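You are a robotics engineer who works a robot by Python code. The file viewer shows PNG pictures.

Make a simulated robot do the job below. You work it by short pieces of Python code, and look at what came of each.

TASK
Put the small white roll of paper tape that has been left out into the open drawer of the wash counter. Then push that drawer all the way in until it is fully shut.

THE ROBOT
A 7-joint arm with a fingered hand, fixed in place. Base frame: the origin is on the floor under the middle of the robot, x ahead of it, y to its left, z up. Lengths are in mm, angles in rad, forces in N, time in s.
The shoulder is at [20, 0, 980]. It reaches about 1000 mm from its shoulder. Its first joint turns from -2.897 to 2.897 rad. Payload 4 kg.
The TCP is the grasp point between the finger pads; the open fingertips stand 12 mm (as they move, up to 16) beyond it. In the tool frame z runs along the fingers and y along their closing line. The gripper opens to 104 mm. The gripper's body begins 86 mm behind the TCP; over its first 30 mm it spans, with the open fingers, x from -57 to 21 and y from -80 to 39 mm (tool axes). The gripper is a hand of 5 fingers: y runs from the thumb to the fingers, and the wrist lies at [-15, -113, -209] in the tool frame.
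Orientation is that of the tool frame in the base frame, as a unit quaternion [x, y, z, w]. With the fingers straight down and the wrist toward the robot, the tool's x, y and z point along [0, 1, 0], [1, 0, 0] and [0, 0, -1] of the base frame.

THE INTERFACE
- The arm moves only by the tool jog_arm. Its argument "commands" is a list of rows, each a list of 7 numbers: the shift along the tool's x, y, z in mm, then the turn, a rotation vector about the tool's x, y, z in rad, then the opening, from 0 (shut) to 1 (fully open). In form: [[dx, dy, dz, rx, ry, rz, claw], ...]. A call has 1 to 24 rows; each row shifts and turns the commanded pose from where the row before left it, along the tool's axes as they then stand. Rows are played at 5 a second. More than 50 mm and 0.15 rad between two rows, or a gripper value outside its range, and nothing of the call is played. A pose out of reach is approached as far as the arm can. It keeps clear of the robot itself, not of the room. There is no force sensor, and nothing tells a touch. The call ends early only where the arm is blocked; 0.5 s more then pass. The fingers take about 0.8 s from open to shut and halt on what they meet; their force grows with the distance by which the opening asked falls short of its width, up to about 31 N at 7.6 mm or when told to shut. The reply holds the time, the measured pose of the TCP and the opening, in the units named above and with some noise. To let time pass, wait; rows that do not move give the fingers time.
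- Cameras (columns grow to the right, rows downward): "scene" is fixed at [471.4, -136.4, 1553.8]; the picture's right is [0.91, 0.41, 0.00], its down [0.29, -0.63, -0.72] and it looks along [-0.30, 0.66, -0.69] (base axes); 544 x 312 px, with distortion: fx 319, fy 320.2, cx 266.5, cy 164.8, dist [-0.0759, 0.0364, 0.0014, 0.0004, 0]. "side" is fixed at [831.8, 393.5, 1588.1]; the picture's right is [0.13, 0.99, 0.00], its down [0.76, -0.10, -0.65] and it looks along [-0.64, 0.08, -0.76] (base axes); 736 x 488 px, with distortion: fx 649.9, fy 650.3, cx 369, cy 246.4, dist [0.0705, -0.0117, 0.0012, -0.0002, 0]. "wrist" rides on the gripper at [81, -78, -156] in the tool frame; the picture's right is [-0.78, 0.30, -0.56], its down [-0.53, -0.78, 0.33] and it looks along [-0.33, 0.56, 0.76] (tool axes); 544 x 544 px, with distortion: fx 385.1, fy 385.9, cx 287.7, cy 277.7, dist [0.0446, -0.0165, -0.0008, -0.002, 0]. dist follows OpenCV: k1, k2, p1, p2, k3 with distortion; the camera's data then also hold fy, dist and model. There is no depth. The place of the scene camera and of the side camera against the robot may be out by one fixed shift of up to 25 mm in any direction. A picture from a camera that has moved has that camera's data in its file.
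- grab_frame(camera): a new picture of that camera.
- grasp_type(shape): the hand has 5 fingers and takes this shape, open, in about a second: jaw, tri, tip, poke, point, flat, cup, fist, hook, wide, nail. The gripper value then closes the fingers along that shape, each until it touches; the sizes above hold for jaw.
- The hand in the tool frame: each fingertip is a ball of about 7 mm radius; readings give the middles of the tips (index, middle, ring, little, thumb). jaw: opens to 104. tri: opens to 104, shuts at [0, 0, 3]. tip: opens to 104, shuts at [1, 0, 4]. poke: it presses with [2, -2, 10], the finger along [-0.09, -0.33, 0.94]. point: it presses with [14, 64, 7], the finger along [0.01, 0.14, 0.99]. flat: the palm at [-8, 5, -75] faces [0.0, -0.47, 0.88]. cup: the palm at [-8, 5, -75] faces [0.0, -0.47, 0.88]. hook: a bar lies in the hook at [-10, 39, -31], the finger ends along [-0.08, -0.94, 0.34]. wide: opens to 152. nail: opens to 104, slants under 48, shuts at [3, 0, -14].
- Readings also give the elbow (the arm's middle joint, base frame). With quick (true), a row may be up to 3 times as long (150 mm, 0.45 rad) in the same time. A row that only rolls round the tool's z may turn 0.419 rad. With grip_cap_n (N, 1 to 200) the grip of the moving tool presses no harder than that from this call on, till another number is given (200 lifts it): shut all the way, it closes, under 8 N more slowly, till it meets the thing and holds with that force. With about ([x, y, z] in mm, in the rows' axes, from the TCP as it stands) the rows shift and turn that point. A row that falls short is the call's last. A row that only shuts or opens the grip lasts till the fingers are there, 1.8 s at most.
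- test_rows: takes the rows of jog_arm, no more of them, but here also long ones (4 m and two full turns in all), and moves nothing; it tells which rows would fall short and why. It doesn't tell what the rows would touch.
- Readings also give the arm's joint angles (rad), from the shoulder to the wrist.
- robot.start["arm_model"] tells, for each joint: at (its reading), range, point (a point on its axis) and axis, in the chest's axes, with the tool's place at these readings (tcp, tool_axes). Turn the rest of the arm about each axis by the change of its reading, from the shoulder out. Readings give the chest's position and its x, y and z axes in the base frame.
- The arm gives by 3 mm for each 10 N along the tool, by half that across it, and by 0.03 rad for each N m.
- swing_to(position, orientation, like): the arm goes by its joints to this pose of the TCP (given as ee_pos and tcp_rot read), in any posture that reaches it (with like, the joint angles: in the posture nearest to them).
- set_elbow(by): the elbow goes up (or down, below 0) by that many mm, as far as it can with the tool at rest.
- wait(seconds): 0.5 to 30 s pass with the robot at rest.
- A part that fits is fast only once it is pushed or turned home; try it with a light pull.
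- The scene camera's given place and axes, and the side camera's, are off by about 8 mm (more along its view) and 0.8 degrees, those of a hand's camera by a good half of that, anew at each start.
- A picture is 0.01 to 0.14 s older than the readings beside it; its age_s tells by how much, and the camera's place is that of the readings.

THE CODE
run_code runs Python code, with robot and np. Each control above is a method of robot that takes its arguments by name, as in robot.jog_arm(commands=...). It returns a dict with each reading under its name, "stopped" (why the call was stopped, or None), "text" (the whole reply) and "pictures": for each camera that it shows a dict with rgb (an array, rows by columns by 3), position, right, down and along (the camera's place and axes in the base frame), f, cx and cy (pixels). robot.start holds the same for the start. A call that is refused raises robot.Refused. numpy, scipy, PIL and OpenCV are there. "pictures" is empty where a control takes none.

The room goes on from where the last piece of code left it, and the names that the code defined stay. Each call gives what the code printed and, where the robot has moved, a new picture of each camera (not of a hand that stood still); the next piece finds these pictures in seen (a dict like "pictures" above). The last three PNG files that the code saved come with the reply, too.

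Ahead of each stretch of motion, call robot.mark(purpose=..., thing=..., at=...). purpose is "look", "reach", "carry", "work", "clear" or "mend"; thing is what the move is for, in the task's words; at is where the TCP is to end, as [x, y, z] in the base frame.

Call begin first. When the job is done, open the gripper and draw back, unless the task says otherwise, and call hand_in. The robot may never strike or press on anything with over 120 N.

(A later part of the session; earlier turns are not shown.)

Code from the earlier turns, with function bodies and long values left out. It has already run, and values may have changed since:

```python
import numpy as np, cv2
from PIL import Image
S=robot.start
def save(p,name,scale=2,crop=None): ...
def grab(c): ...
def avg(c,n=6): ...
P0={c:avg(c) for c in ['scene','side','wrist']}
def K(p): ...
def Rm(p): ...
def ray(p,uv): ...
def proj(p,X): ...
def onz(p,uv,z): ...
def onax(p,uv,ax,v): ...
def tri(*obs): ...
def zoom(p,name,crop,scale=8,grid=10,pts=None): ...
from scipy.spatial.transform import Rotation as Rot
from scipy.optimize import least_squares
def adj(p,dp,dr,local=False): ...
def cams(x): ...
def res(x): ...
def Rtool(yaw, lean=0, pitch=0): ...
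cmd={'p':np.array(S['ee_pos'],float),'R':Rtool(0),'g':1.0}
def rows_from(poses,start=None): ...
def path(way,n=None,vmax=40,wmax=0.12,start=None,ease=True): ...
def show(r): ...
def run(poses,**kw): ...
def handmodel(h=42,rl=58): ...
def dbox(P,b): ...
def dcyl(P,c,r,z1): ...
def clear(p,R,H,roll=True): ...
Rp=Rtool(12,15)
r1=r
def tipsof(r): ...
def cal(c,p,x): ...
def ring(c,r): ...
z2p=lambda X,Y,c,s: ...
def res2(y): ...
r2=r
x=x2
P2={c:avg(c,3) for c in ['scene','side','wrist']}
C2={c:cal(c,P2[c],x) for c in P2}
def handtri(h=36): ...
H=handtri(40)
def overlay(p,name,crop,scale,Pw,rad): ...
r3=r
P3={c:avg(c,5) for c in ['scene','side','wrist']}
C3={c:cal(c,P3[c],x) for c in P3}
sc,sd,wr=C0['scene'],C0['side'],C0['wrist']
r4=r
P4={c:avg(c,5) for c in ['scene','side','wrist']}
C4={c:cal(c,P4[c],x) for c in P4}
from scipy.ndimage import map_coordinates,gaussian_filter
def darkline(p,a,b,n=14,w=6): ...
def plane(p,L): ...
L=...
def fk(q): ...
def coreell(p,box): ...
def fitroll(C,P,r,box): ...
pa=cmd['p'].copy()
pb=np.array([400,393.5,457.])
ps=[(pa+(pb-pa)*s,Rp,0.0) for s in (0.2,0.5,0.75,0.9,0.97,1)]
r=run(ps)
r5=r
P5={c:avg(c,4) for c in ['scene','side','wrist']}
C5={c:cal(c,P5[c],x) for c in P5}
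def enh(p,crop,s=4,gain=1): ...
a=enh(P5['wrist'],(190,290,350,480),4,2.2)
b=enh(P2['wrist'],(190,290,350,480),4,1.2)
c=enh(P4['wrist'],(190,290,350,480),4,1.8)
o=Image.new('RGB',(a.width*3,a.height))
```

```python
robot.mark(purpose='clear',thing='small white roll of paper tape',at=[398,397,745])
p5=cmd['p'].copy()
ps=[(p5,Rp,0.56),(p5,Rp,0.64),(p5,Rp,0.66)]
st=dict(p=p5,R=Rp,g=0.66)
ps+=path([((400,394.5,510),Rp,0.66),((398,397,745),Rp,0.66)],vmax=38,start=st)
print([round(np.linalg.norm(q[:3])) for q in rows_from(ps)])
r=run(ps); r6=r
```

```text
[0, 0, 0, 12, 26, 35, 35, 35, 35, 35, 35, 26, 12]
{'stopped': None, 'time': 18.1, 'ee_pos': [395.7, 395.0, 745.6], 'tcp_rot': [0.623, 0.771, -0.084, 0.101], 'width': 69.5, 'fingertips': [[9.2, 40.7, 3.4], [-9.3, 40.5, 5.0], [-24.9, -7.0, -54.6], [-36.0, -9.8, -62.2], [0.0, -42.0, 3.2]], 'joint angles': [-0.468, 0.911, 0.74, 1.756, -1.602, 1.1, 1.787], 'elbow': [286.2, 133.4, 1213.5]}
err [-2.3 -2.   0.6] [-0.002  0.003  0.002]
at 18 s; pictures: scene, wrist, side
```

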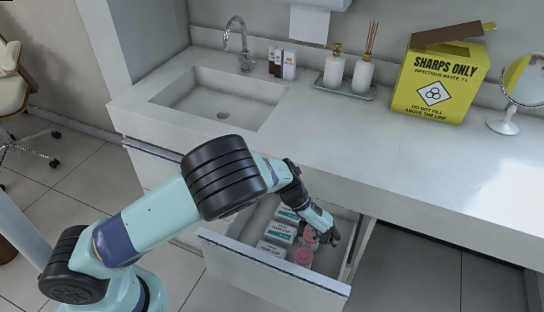

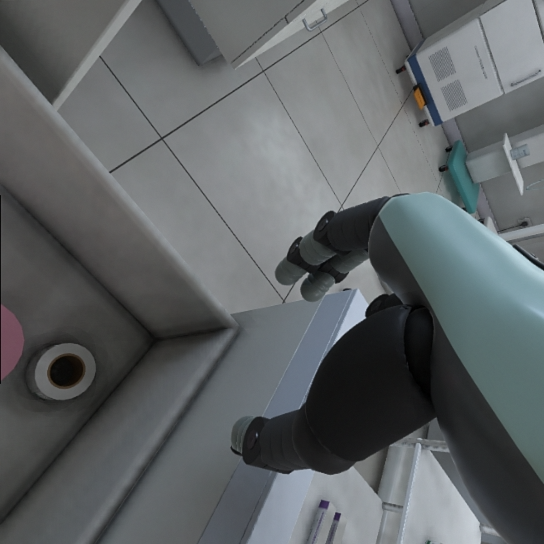

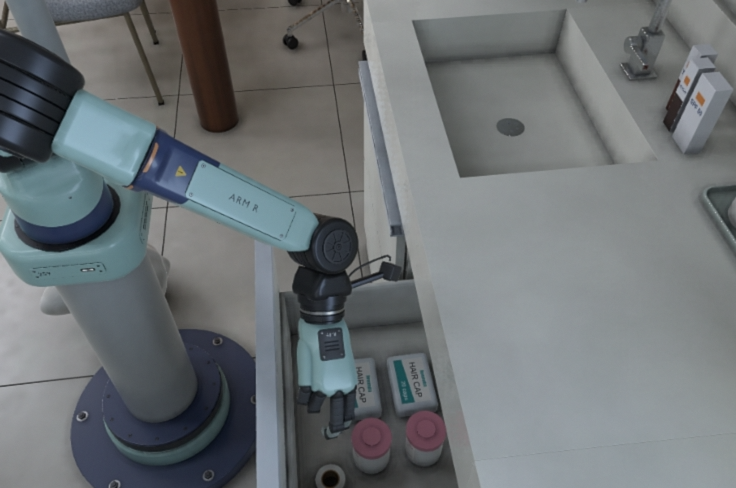

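```python
P6={c:avg(c,4) for c in ['scene','side','wrist']}; C6={c:cal(c,P6[c],x) for c in P6}
print('roll',tri((C6['wrist'],(66,371)),(C6['side'],(330,478))))
def swivel(q):
    Ts,_,_=fk(q); s=Ts[1][0]; e=Ts[3][0]; w=Ts[5][0]; a=(w-s)/np.linalg.norm(w-s)
    rt=np.cross(a,[0,0,1]);rt/=np.linalg.norm(rt); up=np.cross(rt,a); return np.degrees(np.arctan2((e-s)@rt,(e-s)@up))
print([round(swivel(k['joint angles'])) for k in (S,r1,r2,r3,r4,r5,r6)])
def ik(p,R,q0):
    def f(q):
        _,tp,TR=fk(q); return np.r_[(tp-p),Rot.from_matrix(TR@R.T).as_rotvec()*300,(q-q0)*1.0]
    return least_squares(f,q0).x
Rpush=Rtool(90,0,40)
way=[((385,300,775),Rtool(35,11,8),0),((335,235,740),Rtool(68,4,26),0),((305,250,635),Rpush,0)]
ps=path(way,vmax=38,wmax=0.12)
q=np.array(r6['joint angles'])
for k in ps+[(np.array([305,y,635.]),Rpush,0) for y in (300,400,500,550)]:
    q=ik(k[0],k[1],q); Ts,_,_=fk(q); c=clear(k[0],k[1],H,roll=False); kk=min(c,key=c.get)
    print(k[0].round(0),q.round(2),'elb',Ts[3][0].round(0),'wr',Ts[5][0].round(0),round(swivel(q)),kk,round(c[kk]))
print(robot.test_rows(commands=rows_from(ps+[(np.array([305,550,635.]),Rpush,0)]))['text'])
print([(round(np.linalg.norm(q[:3])),round(np.linalg.norm(q[3:6]),2)) for q in rows_from(ps)])
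# front panel face and handle
print('handle end, neighbour', [onax(sd,uv,0,36).round(0) for uv in [(389.8,225),(390,235.5),(396,235.5),(402,234),(394.3,278),(402.5,278)]])
print('front right end', [onax(sc,uv,0,529).round(0) for uv in [(348.2,295.9),(346.5,299.5),(341,311)]])
```

```text
roll (array([395.397, 394.371, 462.624]), [0.745984059081365, 0.7459840590815686])
[-16, 54, 53, 32, 34, 33, 32]
[397. 387. 749.] [-0.44  0.88  0.74  1.8  -1.64  1.06  1.79] elb [ 286.  125. 1221.] wr [276. 396. 954.] 31 counter 55
[396. 365. 758.] [-0.38  0.82  0.75  1.91 -1.73  0.98  1.81] elb [ 278.  102. 1239.] wr [270. 360. 961.] 30 front 46
[393. 339. 767.] [-0.29  0.74  0.76  2.04 -1.87  0.88  1.85] elb [ 267.   73. 1259.] wr [264. 315. 966.] 28 front 48
[389. 316. 773.] [-0.18  0.69  0.78  2.15 -2.05  0.79  1.92] elb [ 258.   44. 1273.] wr [259. 272. 968.] 27 front 53
[385. 299. 775.] [-0.07  0.67  0.81  2.24 -2.26  0.74  1.99] elb [ 257.   16. 1277.] wr [256. 233. 965.] 27 front 57
[379. 283. 774.] [ 0.07  0.7   0.86  2.31 -2.51  0.71  2.06] elb [ 263.  -17. 1271.] wr [254. 197. 958.] 29 front 63
[371. 269. 770.] [ 0.23  0.76  0.92  2.37 -2.76  0.7   2.1 ] elb [ 274.  -58. 1256.] wr [253. 161. 947.] 33 front 63
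[362. 255. 765.] [ 0.38  0.85  0.95  2.42 -3.01  0.68  2.11] elb [ 284. -105. 1232.] wr [253. 127. 933.] 38 front 60
[353. 245. 758.] [ 0.52  0.96  0.96  2.44 -3.25  0.64  2.1 ] elb [ 289. -155. 1199.] wr [255.  97. 917.] 44 front 57
[344. 238. 750.] [ 0.65  1.08  0.97  2.44 -3.47  0.55  2.07] elb [ 286. -204. 1159.] wr [259.  72. 899.] 50 front 53
[335. 235. 740.] [ 0.77  1.22  0.97  2.41 -3.66  0.42  2.05] elb [ 277. -248. 1110.] wr [267.  54. 879.] 57 front 47
[328. 235. 725.] [ 0.87  1.4   0.99  2.36 -3.83  0.26  2.01] elb [ 260. -287. 1045.] wr [278.  41. 854.] 66 front 36
[320. 238. 701.] [ 0.99  1.63  1.01  2.28 -3.95  0.04  1.92] elb [ 228. -317.  956.] wr [290.  31. 818.] 79 front 19
[313. 242. 671.] [ 1.09  1.87  1.01  2.18 -3.98 -0.21  1.75] elb [ 187. -322.  868.] wr [304.  27. 774.] 92 front 11
[307. 247. 647.] [ 1.14  2.01  1.01  2.09 -3.96 -0.38  1.63] elb [ 164. -312.  818.] wr [315.  27. 739.] 99 front 9
[305. 250. 635.] [ 1.15  2.07  1.01  2.04 -3.95 -0.45  1.57] elb [ 156. -305.  799.] wr [320.  29. 722.] 102 front 8
[305. 300. 635.] [ 0.98  2.07  1.03  2.02 -3.97 -0.31  1.64] elb [ 206. -276.  797.] wr [320.  79. 722.] 103 front -20
[305. 400. 635.] [ 0.61  2.05  1.1   1.93 -3.93 -0.06  1.71] elb [ 297. -192.  804.] wr [320. 179. 722.] 101 panel -26
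[305. 500. 635.] [ 0.26  2.03  1.2   1.76 -3.85  0.08  1.76] elb [350. -89. 813.] wr [320. 279. 722.] 99 front -32
[305. 550. 635.] [ 0.11  2.02  1.25  1.66 -3.82  0.11  1.79] elb [361. -37. 816.] wr [320. 329. 722.] 98 front -31
would fall short: row 17 (row 17: joint 2, 5 at its end (1 is at the shoulder); short by 50.0 mm and 0.017 rad; another posture of the arm reaches the last pose)
fingertips at the last pose, as now bent (base frame): [[294.0, 584.0, 658.0], [312.0, 584.0, 658.0], [328.0, 509.0, 672.0], [339.0, 503.0, 676.0], [303.0, 520.0, 605.0]]
[(11, np.float64(0.04)), (23, np.float64(0.09)), (28, np.float64(0.12)), (24, np.float64(0.11)), (18, np.float64(0.11)), (16, np.float64(0.11)), (17, np.float64(0.12)), (17, np.float64(0.12)), (16, np.float64(0.12)), (14, np.float64(0.12)), (13, np.float64(0.11)), (17, np.float64(0.11)), (25, np.float64(0.11)), (31, np.float64(0.12)), (26, np.float64(0.09)), (12, np.float64(0.04))]
handle end, neighbour [array([ 36., 545., 705.]), array([ 36., 546., 675.]), array([ 36., 557., 674.]), array([ 36., 569., 676.]), array([ 36., 559., 543.]), array([ 36., 576., 540.])]
front right end [array([529., 293., 706.]), array([529., 295., 678.]), array([529., 305., 575.])]
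at 18 s; pictures: scene, wrist, side
```

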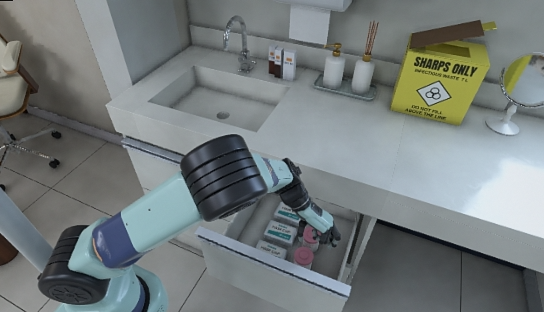

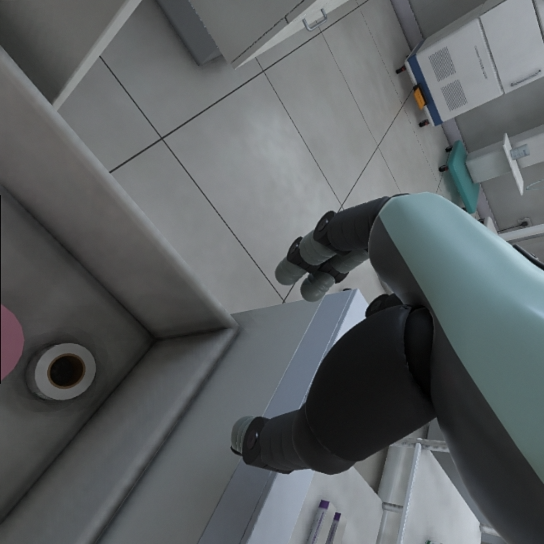

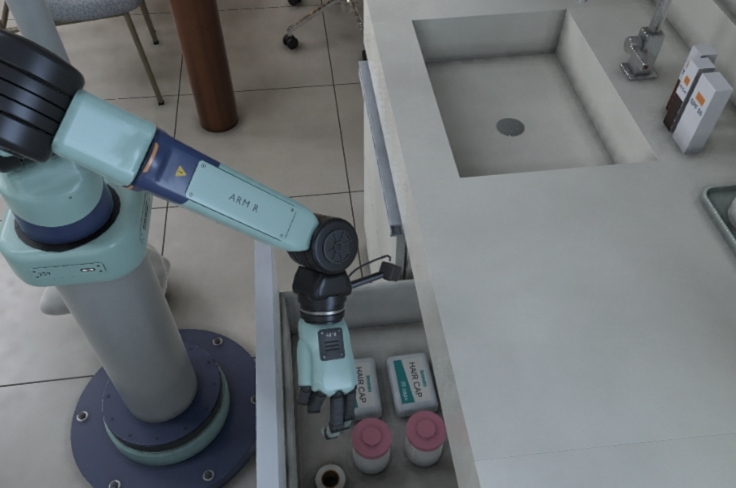

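```python
def iks(p,R,q0,sw):
    def f(q):
        _,tp,TR=fk(q); return np.r_[(tp-p),Rot.from_matrix(TR@R.T).as_rotvec()*300,(swivel(q)-sw)*3]
    return least_squares(f,q0).x
q6=np.array(r6['joint angles'])
import time
t0=time.time()
for X in (300,380):
  for yaw,lean,pitch in [(0,-40,0),(0,-60,0),(-20,-60,0),(-20,-75,0),(20,-40,0),(30,-30,10),(45,-20,10),(45,-30,20),(60,0,10),(0,-80,0),(0,-60,-20),(0,-45,-20)]:
    R=Rtool(yaw,lean,pitch); out=[]
    q=q6.copy()
    for s in np.linspace(0.2,1,5):
        Ri=Rot.from_rotvec(Rot.from_matrix(R@Rp.T).as_rotvec()*s).as_matrix()@Rp
        q=iks(np.array([398,397,745])*(1-s)+s*np.array([X,265,640]),Ri,q,30)
    out.append(q.round(2)); w=fk(q)[0][5][0]
    for Y in (400,550): q=iks(np.array([X,Y,640.]),R,q,30)
    out.append(q.round(2))
    print(X,(yaw,lean,pitch),*out,'z',R[:,2].round(2),'wr',w.round(0))
print(time.time()-t0)
```

```text
300 (0, -40, 0) [-0.1   1.22  0.4   2.39 -3.25  1.24  3.55] [-0.75  1.19  0.52  1.79 -2.53  0.92  3.43] z [ 0.    0.64 -0.77] wr [186. 119. 791.]
300 (0, -60, 0) [ 0.05  1.43  0.3   2.31 -3.73  1.41  3.75] [-0.72  1.32  0.45  1.81 -2.97  1.16  3.9 ] z [ 0.    0.87 -0.5 ] wr [186.  76. 732.]
300 (-20, -60, 0) [-0.38  1.45  0.28  2.33 -3.11  1.79  4.09] [-0.91  1.33  0.46  1.73 -2.49  1.32  3.92] z [ 0.3   0.81 -0.5 ] wr [129. 127. 732.]
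300 (-20, -75, 0) [-0.35  1.62  0.23  2.23 -3.32  2.01  4.21] [-0.93  1.45  0.42  1.68 -2.67  1.52  4.16] z [ 0.33  0.91 -0.26] wr [123. 110. 680.]
300 (20, -40, 0) [ 0.14  1.19  0.44  2.31 -3.67  0.86  3.43] [-0.6   1.19  0.52  1.79 -2.97  0.68  3.43] z [-0.22  0.6  -0.77] wr [243.  89. 791.]
300 (30, -30, 10) [ 0.07  1.19  0.43  2.35 -3.55  0.99  3.17] [-0.64  1.18  0.52  1.8  -2.85  0.77  3.15] z [-0.1   0.51 -0.85] wr [225.  99. 794.]
300 (45, -20, 10) [ 0.1   1.12  0.48  2.32 -3.61  0.77  2.94] [-0.6   1.16  0.54  1.76 -2.9   0.58  2.87] z [-0.12  0.36 -0.93] wr [250. 105. 810.]
300 (45, -30, 20) [ 0.17  1.26  0.4   2.29 -3.89  1.    3.13] [-0.59  1.23  0.49  1.81 -3.2   0.85  3.22] z [-0.09  0.57 -0.81] wr [239.  74. 769.]
300 (60, 0, 10) [ 0.02  1.07  0.51  2.34 -3.41  0.77  2.46] [-0.65  1.13  0.55  1.73 -2.67  0.55  2.27] z [ 0.09  0.15 -0.98] wr [239. 129. 826.]
300 (0, -80, 0) [ 0.13  1.62  0.24  2.14 -4.08  1.58  3.95] [-0.73  1.49  0.39  1.72 -3.23  1.44  4.21] z [ 0.    0.98 -0.17] wr [186.  56. 662.]
300 (0, -60, -20) [ 0.26  1.31  0.39  2.2  -4.13  0.85  3.98] [-0.53  1.29  0.47  1.78 -3.45  0.78  4.09] z [-0.34  0.81 -0.47] wr [265.  54. 745.]
300 (0, -45, -20) [ 0.17  1.16  0.46  2.28 -3.71  0.67  3.74] [-0.56  1.19  0.52  1.77 -3.01  0.51  3.71] z [-0.34  0.66 -0.66] wr [265.  88. 796.]
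380 (0, -40, 0) [ 0.06  1.17  0.46  2.24 -3.31  0.96  3.5 ] [-0.62  1.22  0.52  1.67 -2.6   0.77  3.35] z [ 0.    0.64 -0.77] wr [266. 119. 791.]
380 (0, -60, 0) [ 0.17  1.35  0.38  2.16 -3.78  1.14  3.83] [-0.58  1.33  0.46  1.7  -3.09  0.99  3.88] z [ 0.    0.87 -0.5 ] wr [266.  76. 732.]
380 (-20, -60, 0) [-0.12  1.37  0.35  2.22 -3.28  1.52  3.94] [-0.75  1.34  0.47  1.65 -2.61  1.19  3.85] z [ 0.3   0.81 -0.5 ] wr [209. 127. 732.]
380 (-20, -75, 0) [-0.09  1.53  0.29  2.13 -3.51  1.72  4.09] [-0.77  1.45  0.43  1.6  -2.82  1.39  4.11] z [ 0.33  0.91 -0.26] wr [203. 110. 680.]
380 (20, -40, 0) [ 0.21  1.16  0.49  2.13 -3.8   0.63  3.57] [-0.49  1.22  0.52  1.64 -3.08  0.51  3.44] z [-0.22  0.6  -0.77] wr [323.  89. 791.]
380 (30, -30, 10) [ 0.17  1.15  0.48  2.17 -3.65  0.75  3.25] [-0.53  1.21  0.52  1.66 -2.95  0.6   3.12] z [-0.1   0.51 -0.85] wr [305.  99. 794.]
380 (45, -20, 10) [ 0.18  1.11  0.52  2.13 -3.76  0.55  3.09] [-0.5   1.19  0.53  1.61 -3.01  0.41  2.87] z [-0.12  0.36 -0.93] wr [330. 105. 810.]
380 (45, -30, 20) [ 0.24  1.22  0.46  2.12 -4.01  0.79  3.31] [-0.48  1.26  0.5   1.66 -3.35  0.68  3.28] z [-0.09  0.57 -0.81] wr [319.  74. 769.]
380 (60, 0, 10) [ 0.12  1.06  0.54  2.15 -3.53  0.53  2.53] [-0.55  1.17  0.55  1.59 -2.71  0.38  2.2 ] z [ 0.09  0.15 -0.98] wr [319. 129. 826.]
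380 (0, -80, 0) [ 0.21  1.53  0.32  2.01 -4.1   1.36  4.1 ] [-0.58  1.49  0.41  1.61 -3.37  1.27  4.22] z [ 0.    0.98 -0.17] wr [266.  56. 662.]
380 (0, -60, -20) [ 0.29  1.28  0.44  2.02 -4.31  0.7   4.23] [-0.42  1.32  0.48  1.62 -3.65  0.62  4.21] z [-0.34  0.81 -0.47] wr [345.  54. 745.]
380 (0, -45, -20) [ 0.23  1.14  0.5   2.08 -3.92  0.46  3.96] [-0.46  1.22  0.52  1.61 -3.14  0.34  3.74] z [-0.34  0.66 -0.66] wr [345.  88. 796.]
6.52729344367981
at 18 s; pictures: none, as the robot has not moved
```

```python
for z in (0,300,600,900): print('trolley',z,[onz(wr,uv,z).round(0) for uv in [(350,455),(270,535),(410,495),(500,500)]])
Rpush=Rtool(90,0,35)
for sw in (10,30,50,70):
    qe=iks(np.array([300,250,630.]),Rpush,np.array([0.3,1.2,0.5,2.2,-0.9,-1.1,0]),sw); qf=qe.copy()
    for Y in (350,450,550): qf=iks(np.array([300,Y,630.]),Rpush,qf,sw)
    print(sw,qe.round(2),qf.round(2),fk(qe)[0][3][0].round(0),fk(qf)[0][3][0].round(0))
from scipy.interpolate import CubicSpline
Hf=handtri(10)
def fistmodel():
    sp=[]
    def cap(a,b,r1,r2=None,n=4):
        r2=r2 or r1
        for t in np.linspace(0,1,n): sp.append([*(np.array(a)*(1-t)+np.array(b)*t),r1*(1-t)+r2*t])
    for xx in (13,-9,-28,-47):
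        cap((xx,28,-75),(xx,28,-26),12); cap((xx,28,-26),(xx,-5,-26),12)
    cap((-40,10,-85),(-35,-50,-130),18);cap((5,12,-85),(3,-50,-130),18)
    cap((10,-15,-25),(10,-38,-60),14);cap((10,-38,-60),(3,-40,-95),15,20)
    cap((-15,-71,-153),(-15,-113,-209),35,50)
    sp.append([85,-85,-166,22]);sp.append([85,-100,-190,8])
    return np.array(sp)
Hf=fistmodel()
qe=iks(np.array([300,250,630.]),Rpush,np.array([0.3,1.2,0.5,2.2,-0.9,-1.1,0]),35)
qm=iks(np.array([325,255,770.]),Rtool(72,5,18),np.array([0.3,1.0,0.6,2.2,-1.1,-0.5,0.5]),35)
print(qm.round(2),qe.round(2))
for s in np.linspace(0,1,11):
    q=q6+(qe-q6)*s; Ts,tp,TR=fk(q); c=clear(tp,TR,Hf,roll=False); kk=min(c,key=c.get); print(round(s,1),tp.round(0),TR[:,2].round(2),TR[:,1].round(2),kk,round(c[kk]))
```

```text
trolley 0 [array([ 617., -674.,    0.]), array([ 292., -423.,    0.]), array([  589., -1012.,     0.]), array([  760., -1612.,     0.])]
trolley 300 [array([ 528., -418.,  300.]), array([ 284., -230.,  300.]), array([ 506., -672.,  300.]), array([  635., -1124.,   300.])]
trolley 600 [array([ 438., -163.,  600.]), array([275., -37., 600.]), array([ 424., -333.,  600.]), array([ 510., -636.,  600.])]
trolley 900 [array([349.,  92., 900.]), array([266., 156., 900.]), array([342.,   6., 900.]), array([ 386., -148.,  900.])]
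10 [ 0.03  1.23  0.14  2.08 -1.48 -1.13 -0.18] [-0.72  1.24  0.16  1.67 -0.85 -0.99  0.07] [ 378.  -12. 1108.] [ 292.  236. 1102.]
30 [ 0.34  1.31  0.41  2.08 -1.66 -0.83 -0.18] [-0.46  1.32  0.47  1.67 -0.96 -0.78 -0.13] [ 366. -122. 1078.] [ 350.  163. 1072.]
50 [ 0.6   1.46  0.64  2.08 -1.91 -0.54 -0.08] [-0.24  1.47  0.74  1.67 -1.01 -0.57 -0.36] [ 331. -214. 1021.] [ 387.   91. 1017.]
70 [ 0.83  1.66  0.82  2.08 -2.51 -0.29  0.36] [-0.08  1.67  0.98  1.67 -0.96 -0.35 -0.68] [ 276. -278.  945.] [397.  29. 943.]
[ 0.49  0.8   0.9   2.41 -0.63 -0.41 -0.59] [ 0.41  1.34  0.47  2.08 -1.71 -0.76 -0.17]
0.0 [395. 396. 746.] [ 0.05 -0.25 -0.97] [ 0.98  0.21 -0.  ] counter 40
0.1 [397. 370. 703.] [-0.04 -0.29 -0.96] [ 0.92  0.37 -0.15] front 25
0.2 [392. 344. 666.] [-0.11 -0.3  -0.95] [ 0.82  0.52 -0.26] front -18
0.3 [383. 321. 635.] [-0.16 -0.29 -0.94] [ 0.68  0.66 -0.32] panel -21
0.4 [369. 300. 611.] [-0.19 -0.25 -0.95] [ 0.53  0.78 -0.31] front -29
0.5 [353. 284. 595.] [-0.21 -0.18 -0.96] [ 0.39  0.89 -0.25] panel -25
0.6 [337. 272. 586.] [-0.22 -0.07 -0.97] [ 0.27  0.96 -0.13] panel -15
0.7 [321. 264. 585.] [-0.21  0.07 -0.98] [0.17 0.99 0.04] panel 1
0.8 [309. 259. 593.] [-0.17  0.24 -0.96] [0.09 0.97 0.22] panel 12
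0.9 [302. 255. 608.] [-0.1   0.41 -0.91] [0.04 0.91 0.41] panel 23
1.0 [300. 250. 630.] [-0.    0.57 -0.82] [0.   0.82 0.57] front 27
at 18 s; pictures: none, as the robot has not moved
```

```python
def jointpath(qe,wayP,n,sw0=32,sw1=35):
    w=np.ones(n); w[0]=w[-1]=0.35; w[1]=w[-2]=0.75; s=np.cumsum(w)/w.sum()
    f=CubicSpline([a for a,_ in wayP],np.array([b for _,b in wayP],float),bc_type='natural')
    q=q6.copy(); out=[]; Q=[]
    for k in s:
        wq=q6[4:]+(qe[4:]-q6[4:])*k
        def g(u):
            qq=np.r_[u,wq]; return np.r_[fk(qq)[1]-f(k),(swivel(qq)-(sw0+(sw1-sw0)*k))*3]
        q=np.r_[least_squares(g,q[:4]).x,wq]; _,tp,TR=fk(q); TR=Rot.from_matrix(TR).as_matrix(); out.append((tp,TR,0.0)); Q.append(q)
    return out,Q
Rpush=Rtool(90,0,35); ppre=np.array([300,262,625.])
qe=iks(ppre,Rpush,qe,35)
ps,Q=jointpath(qe,[(0,cmd['p']),(0.35,(365,285,758)),(0.68,(322,238,710)),(1,ppre)],17)
ps[-1]=(ppre,Rpush,0.0)
for k,q,row in zip(ps,Q,rows_from(ps)):
    c=clear(k[0],k[1],Hf,roll=False); kk=min(c,key=c.get); Ts=fk(q)[0]
    print(k[0].round(0),q.round(2),'z',k[1][:,2].round(2),'elb',Ts[3][0].round(0),'wr',Ts[5][0].round(0),kk,round(c[kk]),round(np.linalg.norm(row[:3])),round(np.linalg.norm(row[3:6]),2))
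print(robot.test_rows(commands=rows_from(ps+[(np.array([300,550,625.]),Rpush,0)]))['text'])
```

```text
[396. 389. 747.] [-0.43  0.9   0.75  1.78 -1.6   1.06  1.74] z [ 0.04 -0.25 -0.97] elb [ 289.  125. 1218.] wr [281. 400. 956.] counter 51 9 0.05
[392. 372. 751.] [-0.35  0.86  0.78  1.85 -1.61  0.97  1.64] z [ 0.01 -0.25 -0.97] elb [ 290.   98. 1229.] wr [288. 372. 965.] front 71 18 0.11
[387. 349. 755.] [-0.23  0.81  0.83  1.93 -1.61  0.84  1.51] z [-0.01 -0.24 -0.97] elb [ 289.   63. 1241.] wr [297. 334. 975.] front 67 24 0.14
[381. 327. 758.] [-0.11  0.78  0.87  2.   -1.61  0.72  1.38] z [-0.03 -0.22 -0.97] elb [ 286.   29. 1250.] wr [304. 298. 982.] front 65 23 0.13
[374. 307. 760.] [ 0.01  0.76  0.91  2.06 -1.62  0.6   1.25] z [-0.04 -0.2  -0.98] elb [ 281.   -2. 1256.] wr [310. 263. 985.] front 64 21 0.13
[367. 289. 759.] [ 0.11  0.75  0.93  2.11 -1.62  0.47  1.12] z [-0.05 -0.17 -0.98] elb [ 276.  -29. 1259.] wr [315. 230. 984.] front 63 20 0.12
[358. 273. 755.] [ 0.2   0.75  0.94  2.16 -1.62  0.35  0.99] z [-0.05 -0.13 -0.99] elb [ 272.  -52. 1259.] wr [319. 200. 978.] front 60 18 0.12
[349. 260. 748.] [ 0.28  0.76  0.93  2.19 -1.63  0.23  0.86] z [-0.06 -0.09 -0.99] elb [ 271.  -71. 1256.] wr [322. 171. 968.] front 55 17 0.12
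[340. 249. 739.] [ 0.33  0.78  0.9   2.22 -1.63  0.11  0.73] z [-0.07 -0.03 -1.  ] elb [ 274.  -87. 1249.] wr [325. 146. 953.] front 49 17 0.11
[332. 242. 727.] [ 0.37  0.83  0.85  2.23 -1.64 -0.02  0.6 ] z [-0.08  0.03 -1.  ] elb [ 281. -100. 1237.] wr [328. 123. 933.] front 44 16 0.11
[324. 238. 713.] [ 0.39  0.88  0.79  2.23 -1.64 -0.14  0.47] z [-0.09  0.11 -0.99] elb [ 292. -111. 1221.] wr [330. 102. 909.] front 38 16 0.11
[317. 238. 698.] [ 0.4   0.96  0.72  2.22 -1.64 -0.26  0.34] z [-0.09  0.19 -0.98] elb [ 306. -120. 1199.] wr [331.  85. 881.] front 31 17 0.11
[312. 241. 682.] [ 0.4   1.04  0.65  2.2  -1.65 -0.38  0.21] z [-0.09  0.29 -0.95] elb [ 322. -127. 1172.] wr [331.  72. 848.] front 24 18 0.11
[307. 246. 664.] [ 0.39  1.14  0.59  2.16 -1.65 -0.51  0.08] z [-0.07  0.38 -0.92] elb [ 339. -131. 1140.] wr [329.  61. 812.] front 21 19 0.11
[304. 253. 646.] [ 0.38  1.24  0.53  2.12 -1.65 -0.63 -0.06] z [-0.05  0.48 -0.88] elb [ 354. -133. 1104.] wr [324.  54. 774.] front 18 20 0.12
[301. 259. 632.] [ 0.37  1.32  0.49  2.09 -1.66 -0.72 -0.15] z [-0.02  0.54 -0.84] elb [ 363. -133. 1075.] wr [318.  50. 745.] front 16 15 0.09
[300. 262. 625.] [ 0.36  1.36  0.47  2.07 -1.66 -0.76 -0.2 ] z [ 0.    0.57 -0.82] elb [ 367. -132. 1061.] wr [315.  49. 731.] front 17 7 0.04
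every row is in reach
fingertips at the last pose, as now bent (base frame): [[289.0, 586.0, 645.0], [307.0, 586.0, 645.0], [323.0, 512.0, 666.0], [334.0, 507.0, 670.0], [298.0, 517.0, 598.0]]
at 18 s; pictures: scene, wrist, side
```

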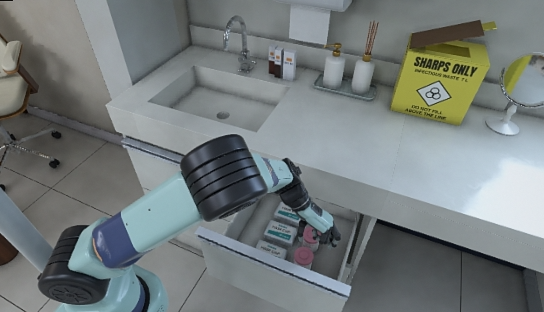

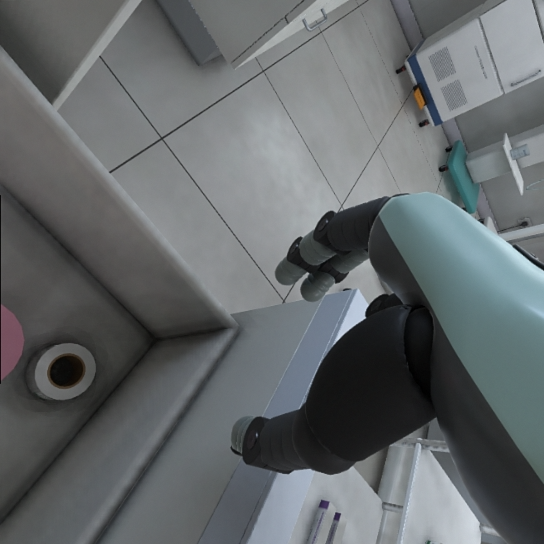

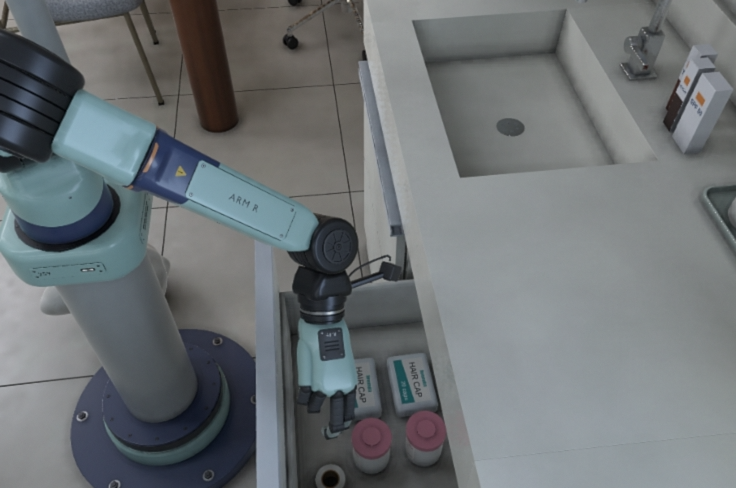

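```python
print('trolley wheels',[onz(wr,uv,30).round(0) for uv in [(247,540),(298,383)]])
ppre=np.array([295,256,625.])
qe=iks(ppre,Rpush,qe,35)
ps,Q=jointpath(qe,[(0,cmd['p']),(0.35,(365,285,758)),(0.68,(320,235,710)),(1,ppre)],17)
ps[-1]=(ppre,Rpush,0.0)
t=robot.test_rows(commands=rows_from(ps+[(np.array([295,550,625.]),Rpush,0)]))['text']; print(t)
assert t.startswith('every row')
robot.mark(purpose='reach',thing='open drawer of the wash counter',at=[295,256,625])
r=robot.grasp_type(shape='fist'); show(r)
r=run(ps,grip_cap_n=200); r7=r
```

```text
trolley wheels [array([ 260., -333.,   30.]), array([ 750., -349.,   30.])]
every row is in reach
fingertips at the last pose, as now bent (base frame): [[284.0, 585.0, 645.0], [302.0, 585.0, 645.0], [318.0, 512.0, 666.0], [329.0, 507.0, 670.0], [293.0, 517.0, 598.0]]
{'stopped': None, 'time': 19.7, 'ee_pos': [395.6, 395.1, 745.5], 'tcp_rot': [0.624, 0.77, -0.084, 0.101], 'width': 0.0, 'fingertips': [[4.9, -6.3, -53.3], [-9.2, -7.9, -51.2], [-24.5, -10.0, -58.7], [-37.2, -11.1, -61.6], [20.7, 20.8, -21.2]], 'joint angles': [-0.468, 0.913, 0.74, 1.756, -1.602, 1.1, 1.787], 'elbow': [286.2, 133.4, 1213.5]}
{'stopped': None, 'time': 23.6, 'ee_pos': [290.9, 257.1, 624.9], 'tcp_rot': [0.002, 0.954, 0.3, -0.002], 'width': 0.0, 'fingertips': [[5.1, -5.2, -56.5], [-8.6, -6.7, -56.8], [-23.3, -10.5, -62.5], [-36.6, -9.6, -67.7], [20.5, 18.2, -19.8]], 'joint angles': [0.768, 1.635, 0.771, 2.087, -2.241, -0.319, 0.12], 'elbow': [292.8, -263.7, 955.5]}
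err [-4.1  1.1 -0.1] [-0.002  0.005 -0.003]
at 24 s; pictures: scene, wrist, side
```

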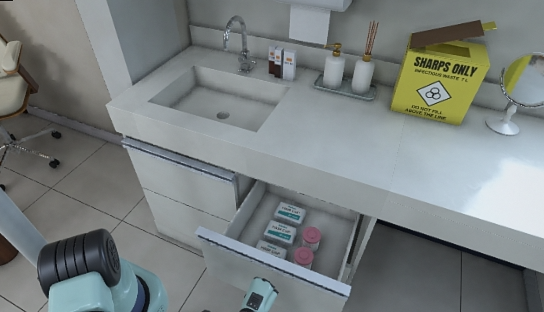

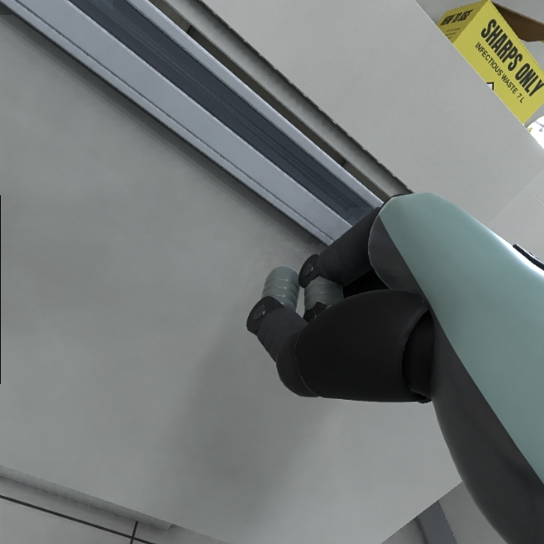

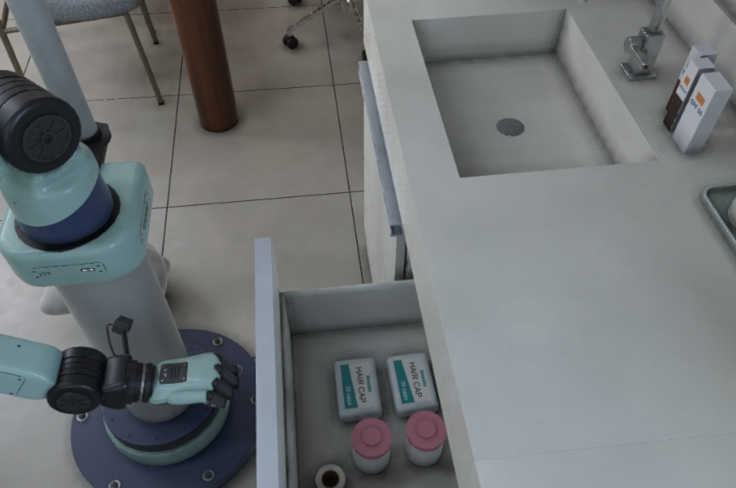

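```python
P7={c:avg(c,5) for c in ['scene','side','wrist']}; C7={c:cal(c,P7[c],x) for c in P7}
R7=Rot.from_quat(r7['tcp_rot']).as_matrix()
zoom(P7['side'],'a.png',(150,330,290,430),8,pts=proj(C7['side'],np.r_[tipsof(r7),[r7['ee_pos']]]))
print(tipsof(r7).round(0))
for uv,X in [((239,371),282),((241,363),270),((236,385),300)]: print(onax(C7['side'],uv,0,X).round(1))
print('handle lower edge from wrist',[onax(C7['wrist'],uv,1,296).round(0) for uv in [(20,0),(330,243)]])
print('panel bottom',[onax(C7['wrist'],uv,1,308).round(0) for uv in [(0,465),(170,522),(385,540),(460,483)]])
print('trolley front',[onax(wr,uv,1,-320).round(0) for uv in [(270,535),(350,455),(430,420),(453,460),(462,500),(425,543),(490,540)]])
save(P0['wrist'],'b.png',4,(220,340,544,544))
```

```text
[[286. 221. 668.]
 [300. 219. 668.]
 [314. 213. 670.]
 [328. 210. 675.]
 [271. 261. 652.]]
[282.  264.7 658.7]
[270.  268.3 662.6]
[300.  258.5 647.1]
handle lower edge from wrist [array([130., 296., 676.]), array([292., 296., 673.])]
panel bottom [array([219., 308., 407.]), array([351., 308., 409.]), array([528., 308., 482.]), array([527., 308., 573.])]
trolley front [array([ 288., -320.,  161.]), array([ 493., -320.,  415.]), array([ 568., -320.,  645.]), array([ 489., -320.,  705.]), array([ 423., -320.,  726.]), array([ 347., -320.,  655.]), array([ 371., -320.,  777.])]
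at 24 s; pictures: a.png, b.png
```

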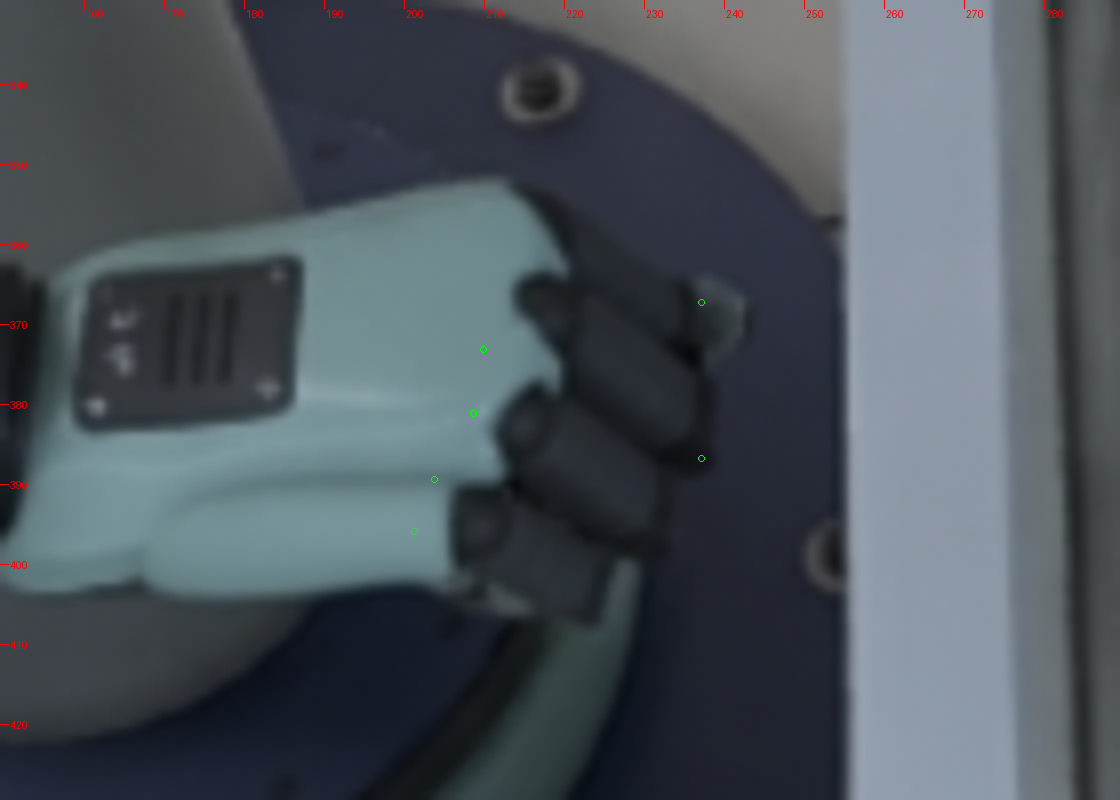

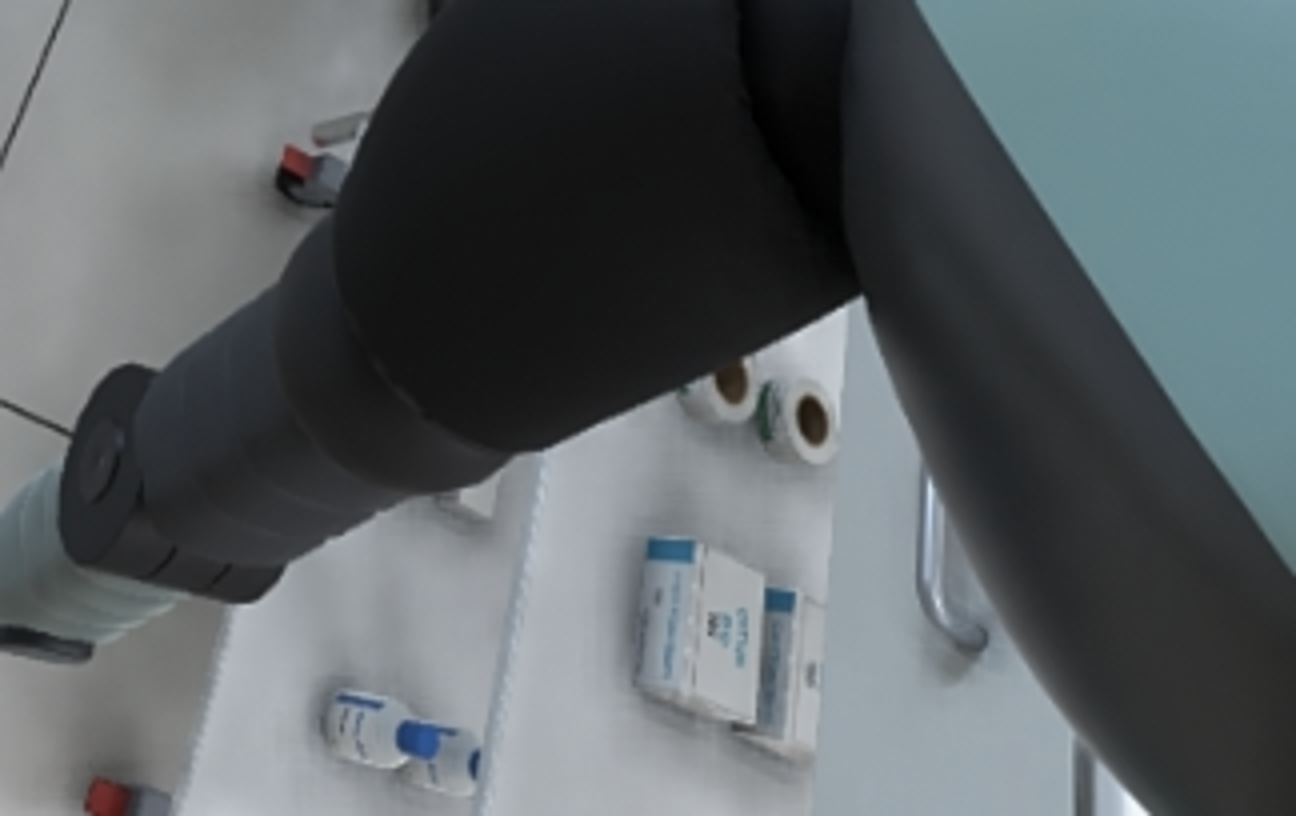

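```python
robot.mark(purpose='work',thing='open drawer of the wash counter',at=[295,547,608])
ys=[266,280,291,300,311,326,346,368,390,412,434,456,476,494,509,521,530,537,542,546]
zs=[619,611,608]+[608]*17
ps=[(np.array([295,y,z*1.]),Rpush,0.0) for y,z in zip(ys,zs)]
print(robot.test_rows(commands=rows_from(ps))['text'])
r=run(ps); r8=r
P8={c:avg(c,5) for c in ['scene','side','wrist']}; C8={c:cal(c,P8[c],x) for c in P8}
zoom(P8['side'],'a.png',(340,180,480,440),5)
zoom(P8['scene'],'b.png',(190,140,400,312),6)
```

```text
every row is in reach
fingertips at the last pose, as now bent (base frame): [[288.0, 509.0, 652.0], [302.0, 507.0, 650.0], [317.0, 502.0, 653.0], [330.0, 499.0, 657.0], [273.0, 550.0, 634.0]]
{'stopped': None, 'time': 28.1, 'ee_pos': [294.1, 545.0, 610.9], 'tcp_rot': [-0.002, 0.954, 0.3, -0.002], 'width': 0.0, 'fingertips': [[4.8, -5.1, -57.4], [-8.6, -6.7, -56.8], [-23.3, -10.5, -62.5], [-36.6, -9.6, -67.7], [19.4, 17.8, -20.3]], 'joint angles': [0.11, 2.072, 1.274, 1.656, -2.876, 0.145, 0.798], 'elbow': [352.6, -34.5, 796.3]}
err [-0.9 -1.   2.9] [-0.002  0.003  0.005]
at 28 s; pictures: scene, wrist, side, a.png, b.png
```

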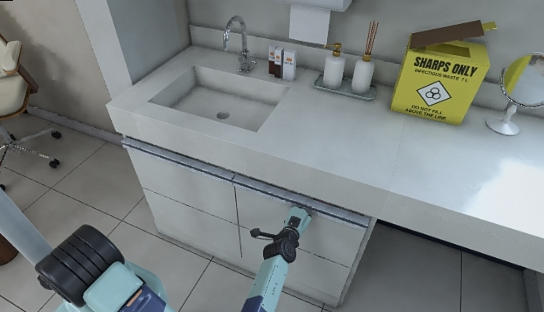

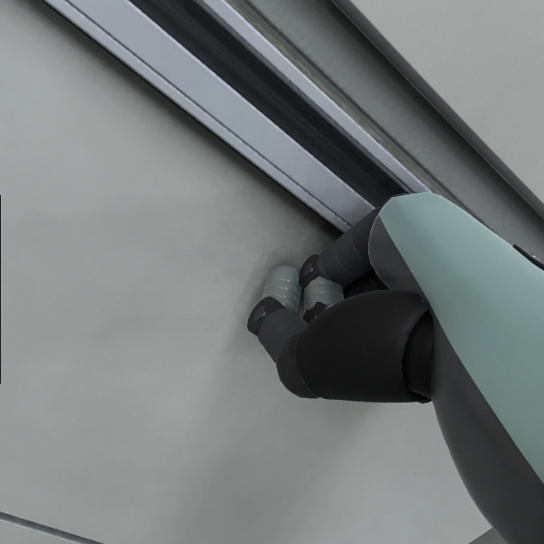

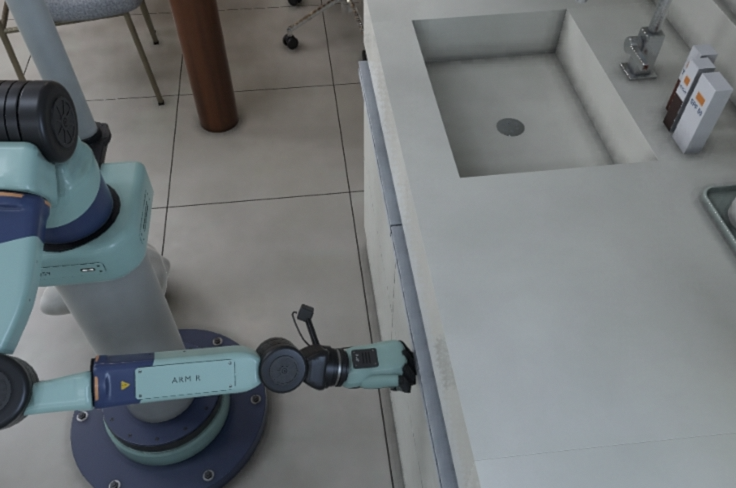

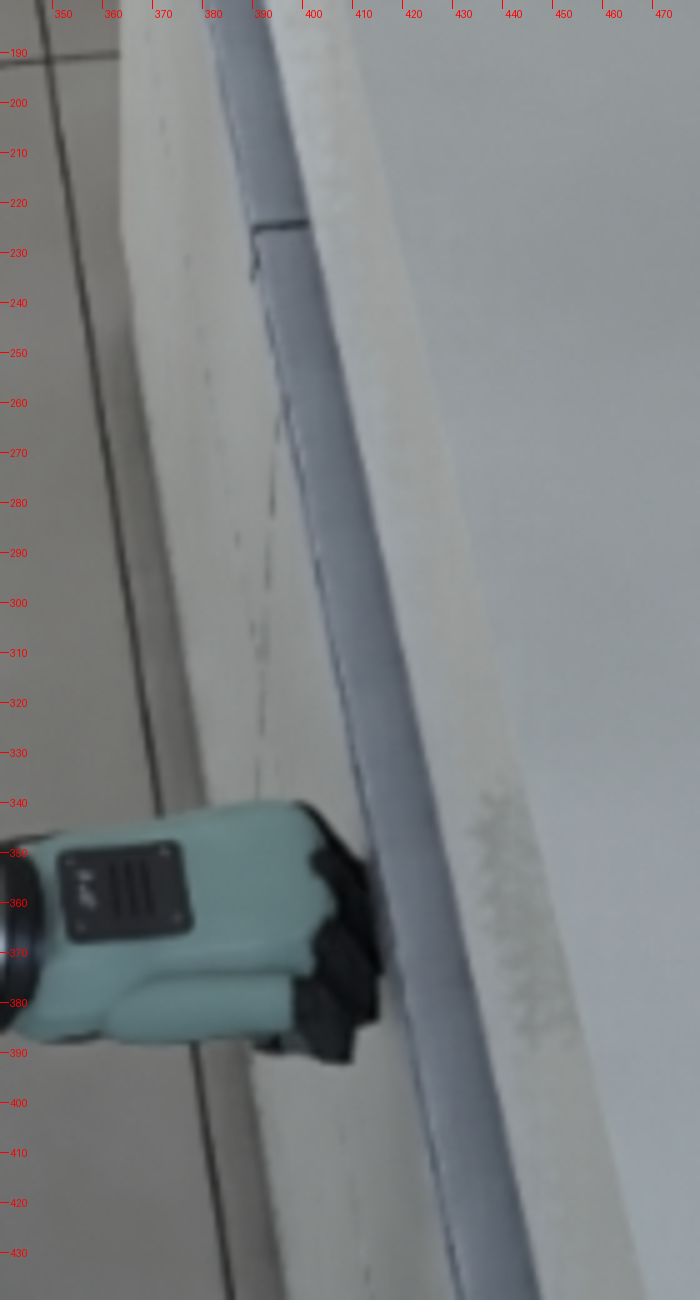

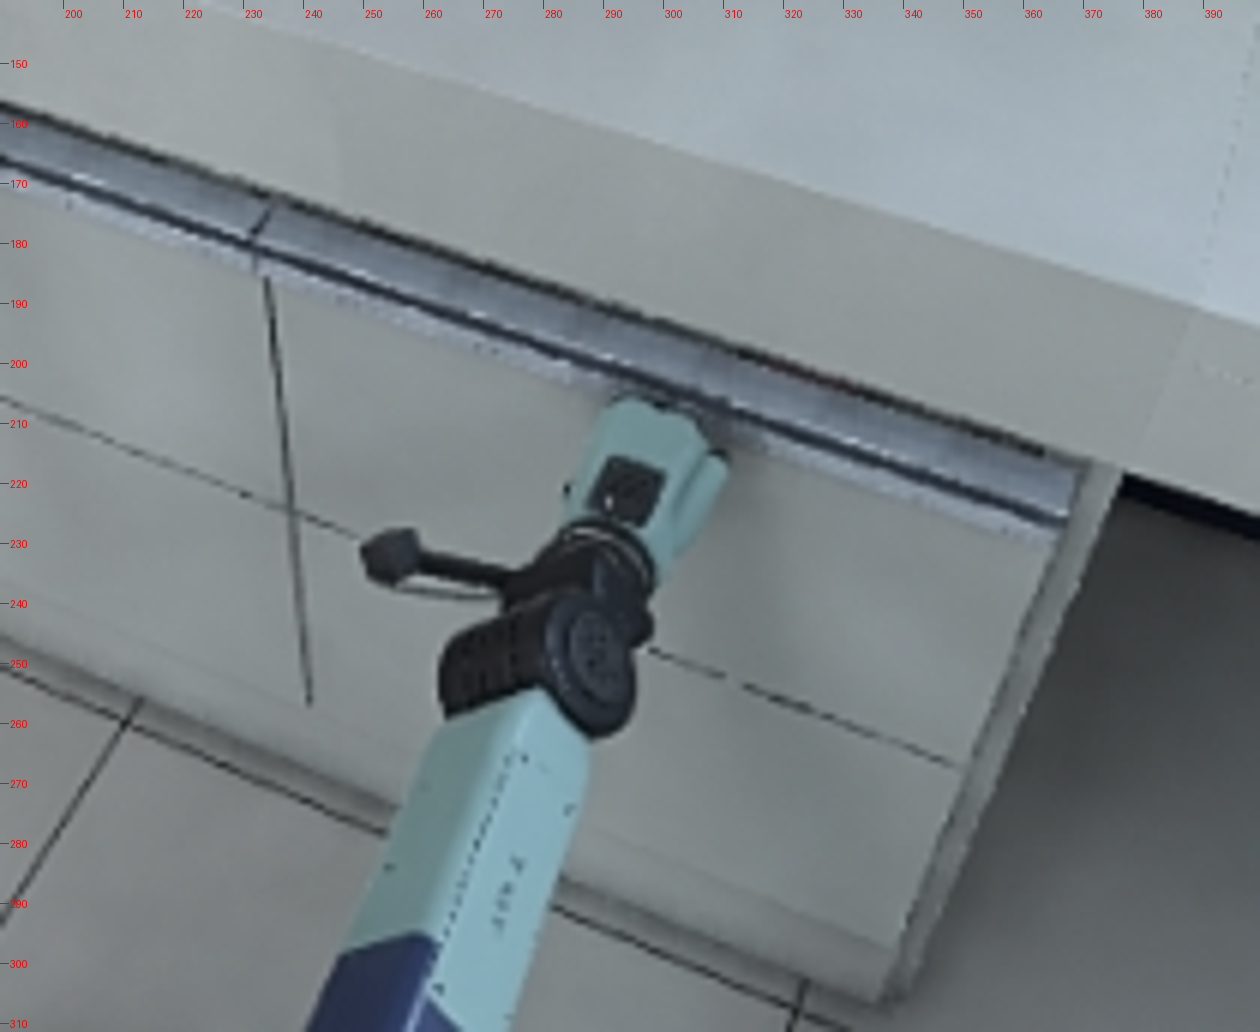

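```python
def railedge(p,C,rows):
    im=p['rgb'].astype(float); g=gaussian_filter(im.mean(2),0.7); out=[]
    for v in rows:
        # predicted column of rail's front top edge
        Xs=np.linspace(-480,520,400); uv=proj(C,np.c_[Xs,np.full(400,545),np.full(400,704)]); u0=np.interp(v,uv[:,1],uv[:,0])
        s=np.arange(u0-3.5,u0+3.5,.05); val=map_coordinates(g,[np.full(len(s),v),s],order=3)
        u=s[np.gradient(val).argmin()]; out.append(onz(C,(u,v),704))
    return np.array(out)
def railreport(P,C):
    A=railedge(P,C,range(150,218,2)); B=railedge(P,C,range(240,335,2)); D=railedge(P,C,range(400,480,2))
    for n,E in (('neighbour',A),('drawer left',B),('drawer right',D)): print(n,E[:,0].mean().round(0),E[:,1].mean().round(2),E[:,1].std().round(2),np.polyval(np.polyfit(E[:,0],E[:,1],1),38).round(2))
railreport(P8['side'],C8['side'])
zoom(P8['side'],'a.png',(370,200,420,260),16)
print(tipsof(r8).round(1))
```

```text
neighbour -78.0 542.59 0.42 542.97
drawer left 177.0 543.16 0.27 542.86
drawer right 450.0 543.79 0.22 542.28
[[289.6 507.9 655.1]
 [303.  507.  653.6]
 [317.7 500.7 656.1]
 [331.1 498.6 660.8]
 [274.8 547.9 637.8]]
at 28 s; pictures: a.png
```

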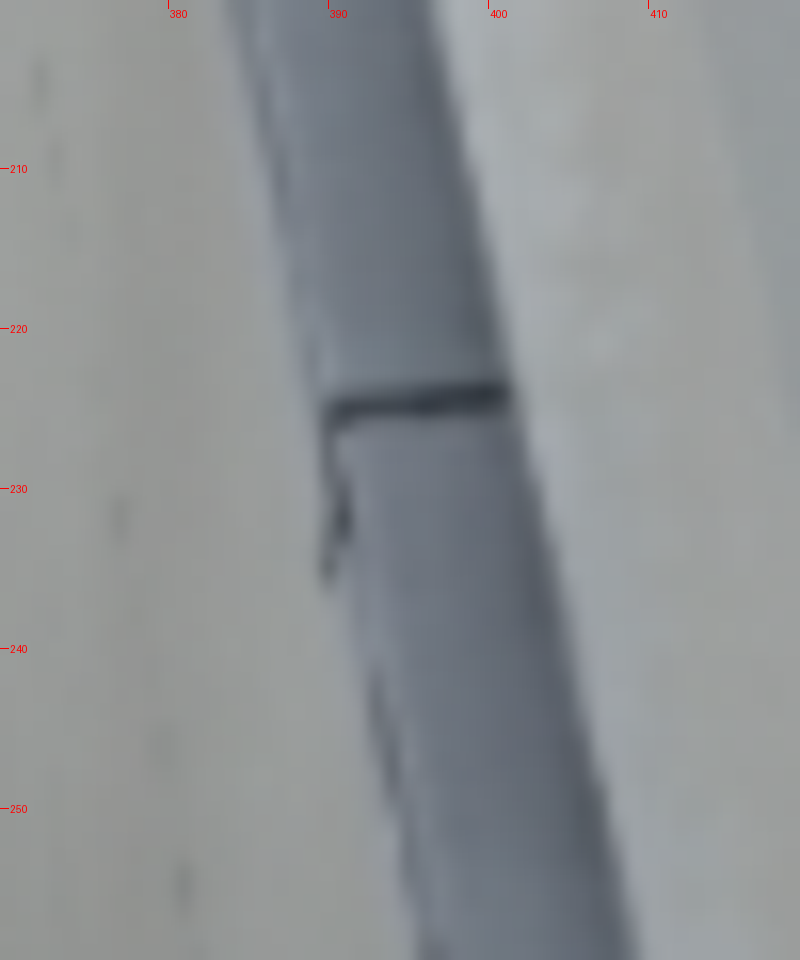

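```python
robot.mark(purpose='clear',thing='drawer of the wash counter',at=[295,410,680])
ps=path([((295,505,613),Rpush,1.0),((295,410,680),Rpush,1.0)],vmax=34)
t=robot.test_rows(commands=rows_from(ps))['text']; print(t)
assert t.startswith('every row')
r=run(ps)
r=robot.grasp_type(shape='jaw'); show(r)
P9={c:avg(c,5) for c in ['scene','side']}; C9={c:cal(c,P9[c],x) for c in P9}
railreport(P9['side'],C9['side'])
save(P9['scene'],'a.png',3)
d=np.abs(P9['scene']['rgb'].astype(float)-P0['scene']['rgb']).mean(2); Image.fromarray(np.clip(d*4,0,255).astype(np.uint8)).resize((1088,624)).save('b.png')
```

```text
every row is in reach
fingertips at the last pose, as now bent (base frame): [[288.0, 372.0, 724.0], [302.0, 371.0, 722.0], [317.0, 366.0, 725.0], [330.0, 363.0, 729.0], [274.0, 413.0, 707.0]]
{'stopped': None, 'time': 30.1, 'ee_pos': [292.0, 410.1, 680.5], 'tcp_rot': [0.001, 0.954, 0.299, 0.001], 'width': 0.0, 'fingertips': [[4.8, -5.1, -57.4], [-8.6, -6.7, -56.8], [-23.3, -10.5, -62.5], [-36.6, -9.6, -67.7], [19.9, 18.1, -19.0]], 'joint angles': [0.51, 1.902, 1.168, 2.037, -2.536, 0.148, 0.497], 'elbow': [331.9, -175.5, 853.8]}
err [-3.   0.1  0.5] [-0.003 -0.001 -0.003]
{'stopped': None, 'time': 31.0, 'ee_pos': [292.1, 410.1, 680.2], 'tcp_rot': [0.001, 0.954, 0.299, 0.001], 'width': 94.6, 'fingertips': [[7.4, 53.6, 4.1], [-11.0, 49.0, 4.0], [-29.6, 49.3, 2.7], [-42.8, 46.9, -15.5], [3.2, -57.4, 3.3]], 'joint angles': [0.51, 1.901, 1.168, 2.037, -2.536, 0.147, 0.499], 'elbow': [335.0, -174.7, 854.2]}
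neighbour -78.0 542.61 0.44 542.97
drawer left 177.0 543.18 0.28 542.85
drawer right 450.0 543.82 0.2 542.62
at 31 s; pictures: scene, wrist, side, a.png, b.png
```

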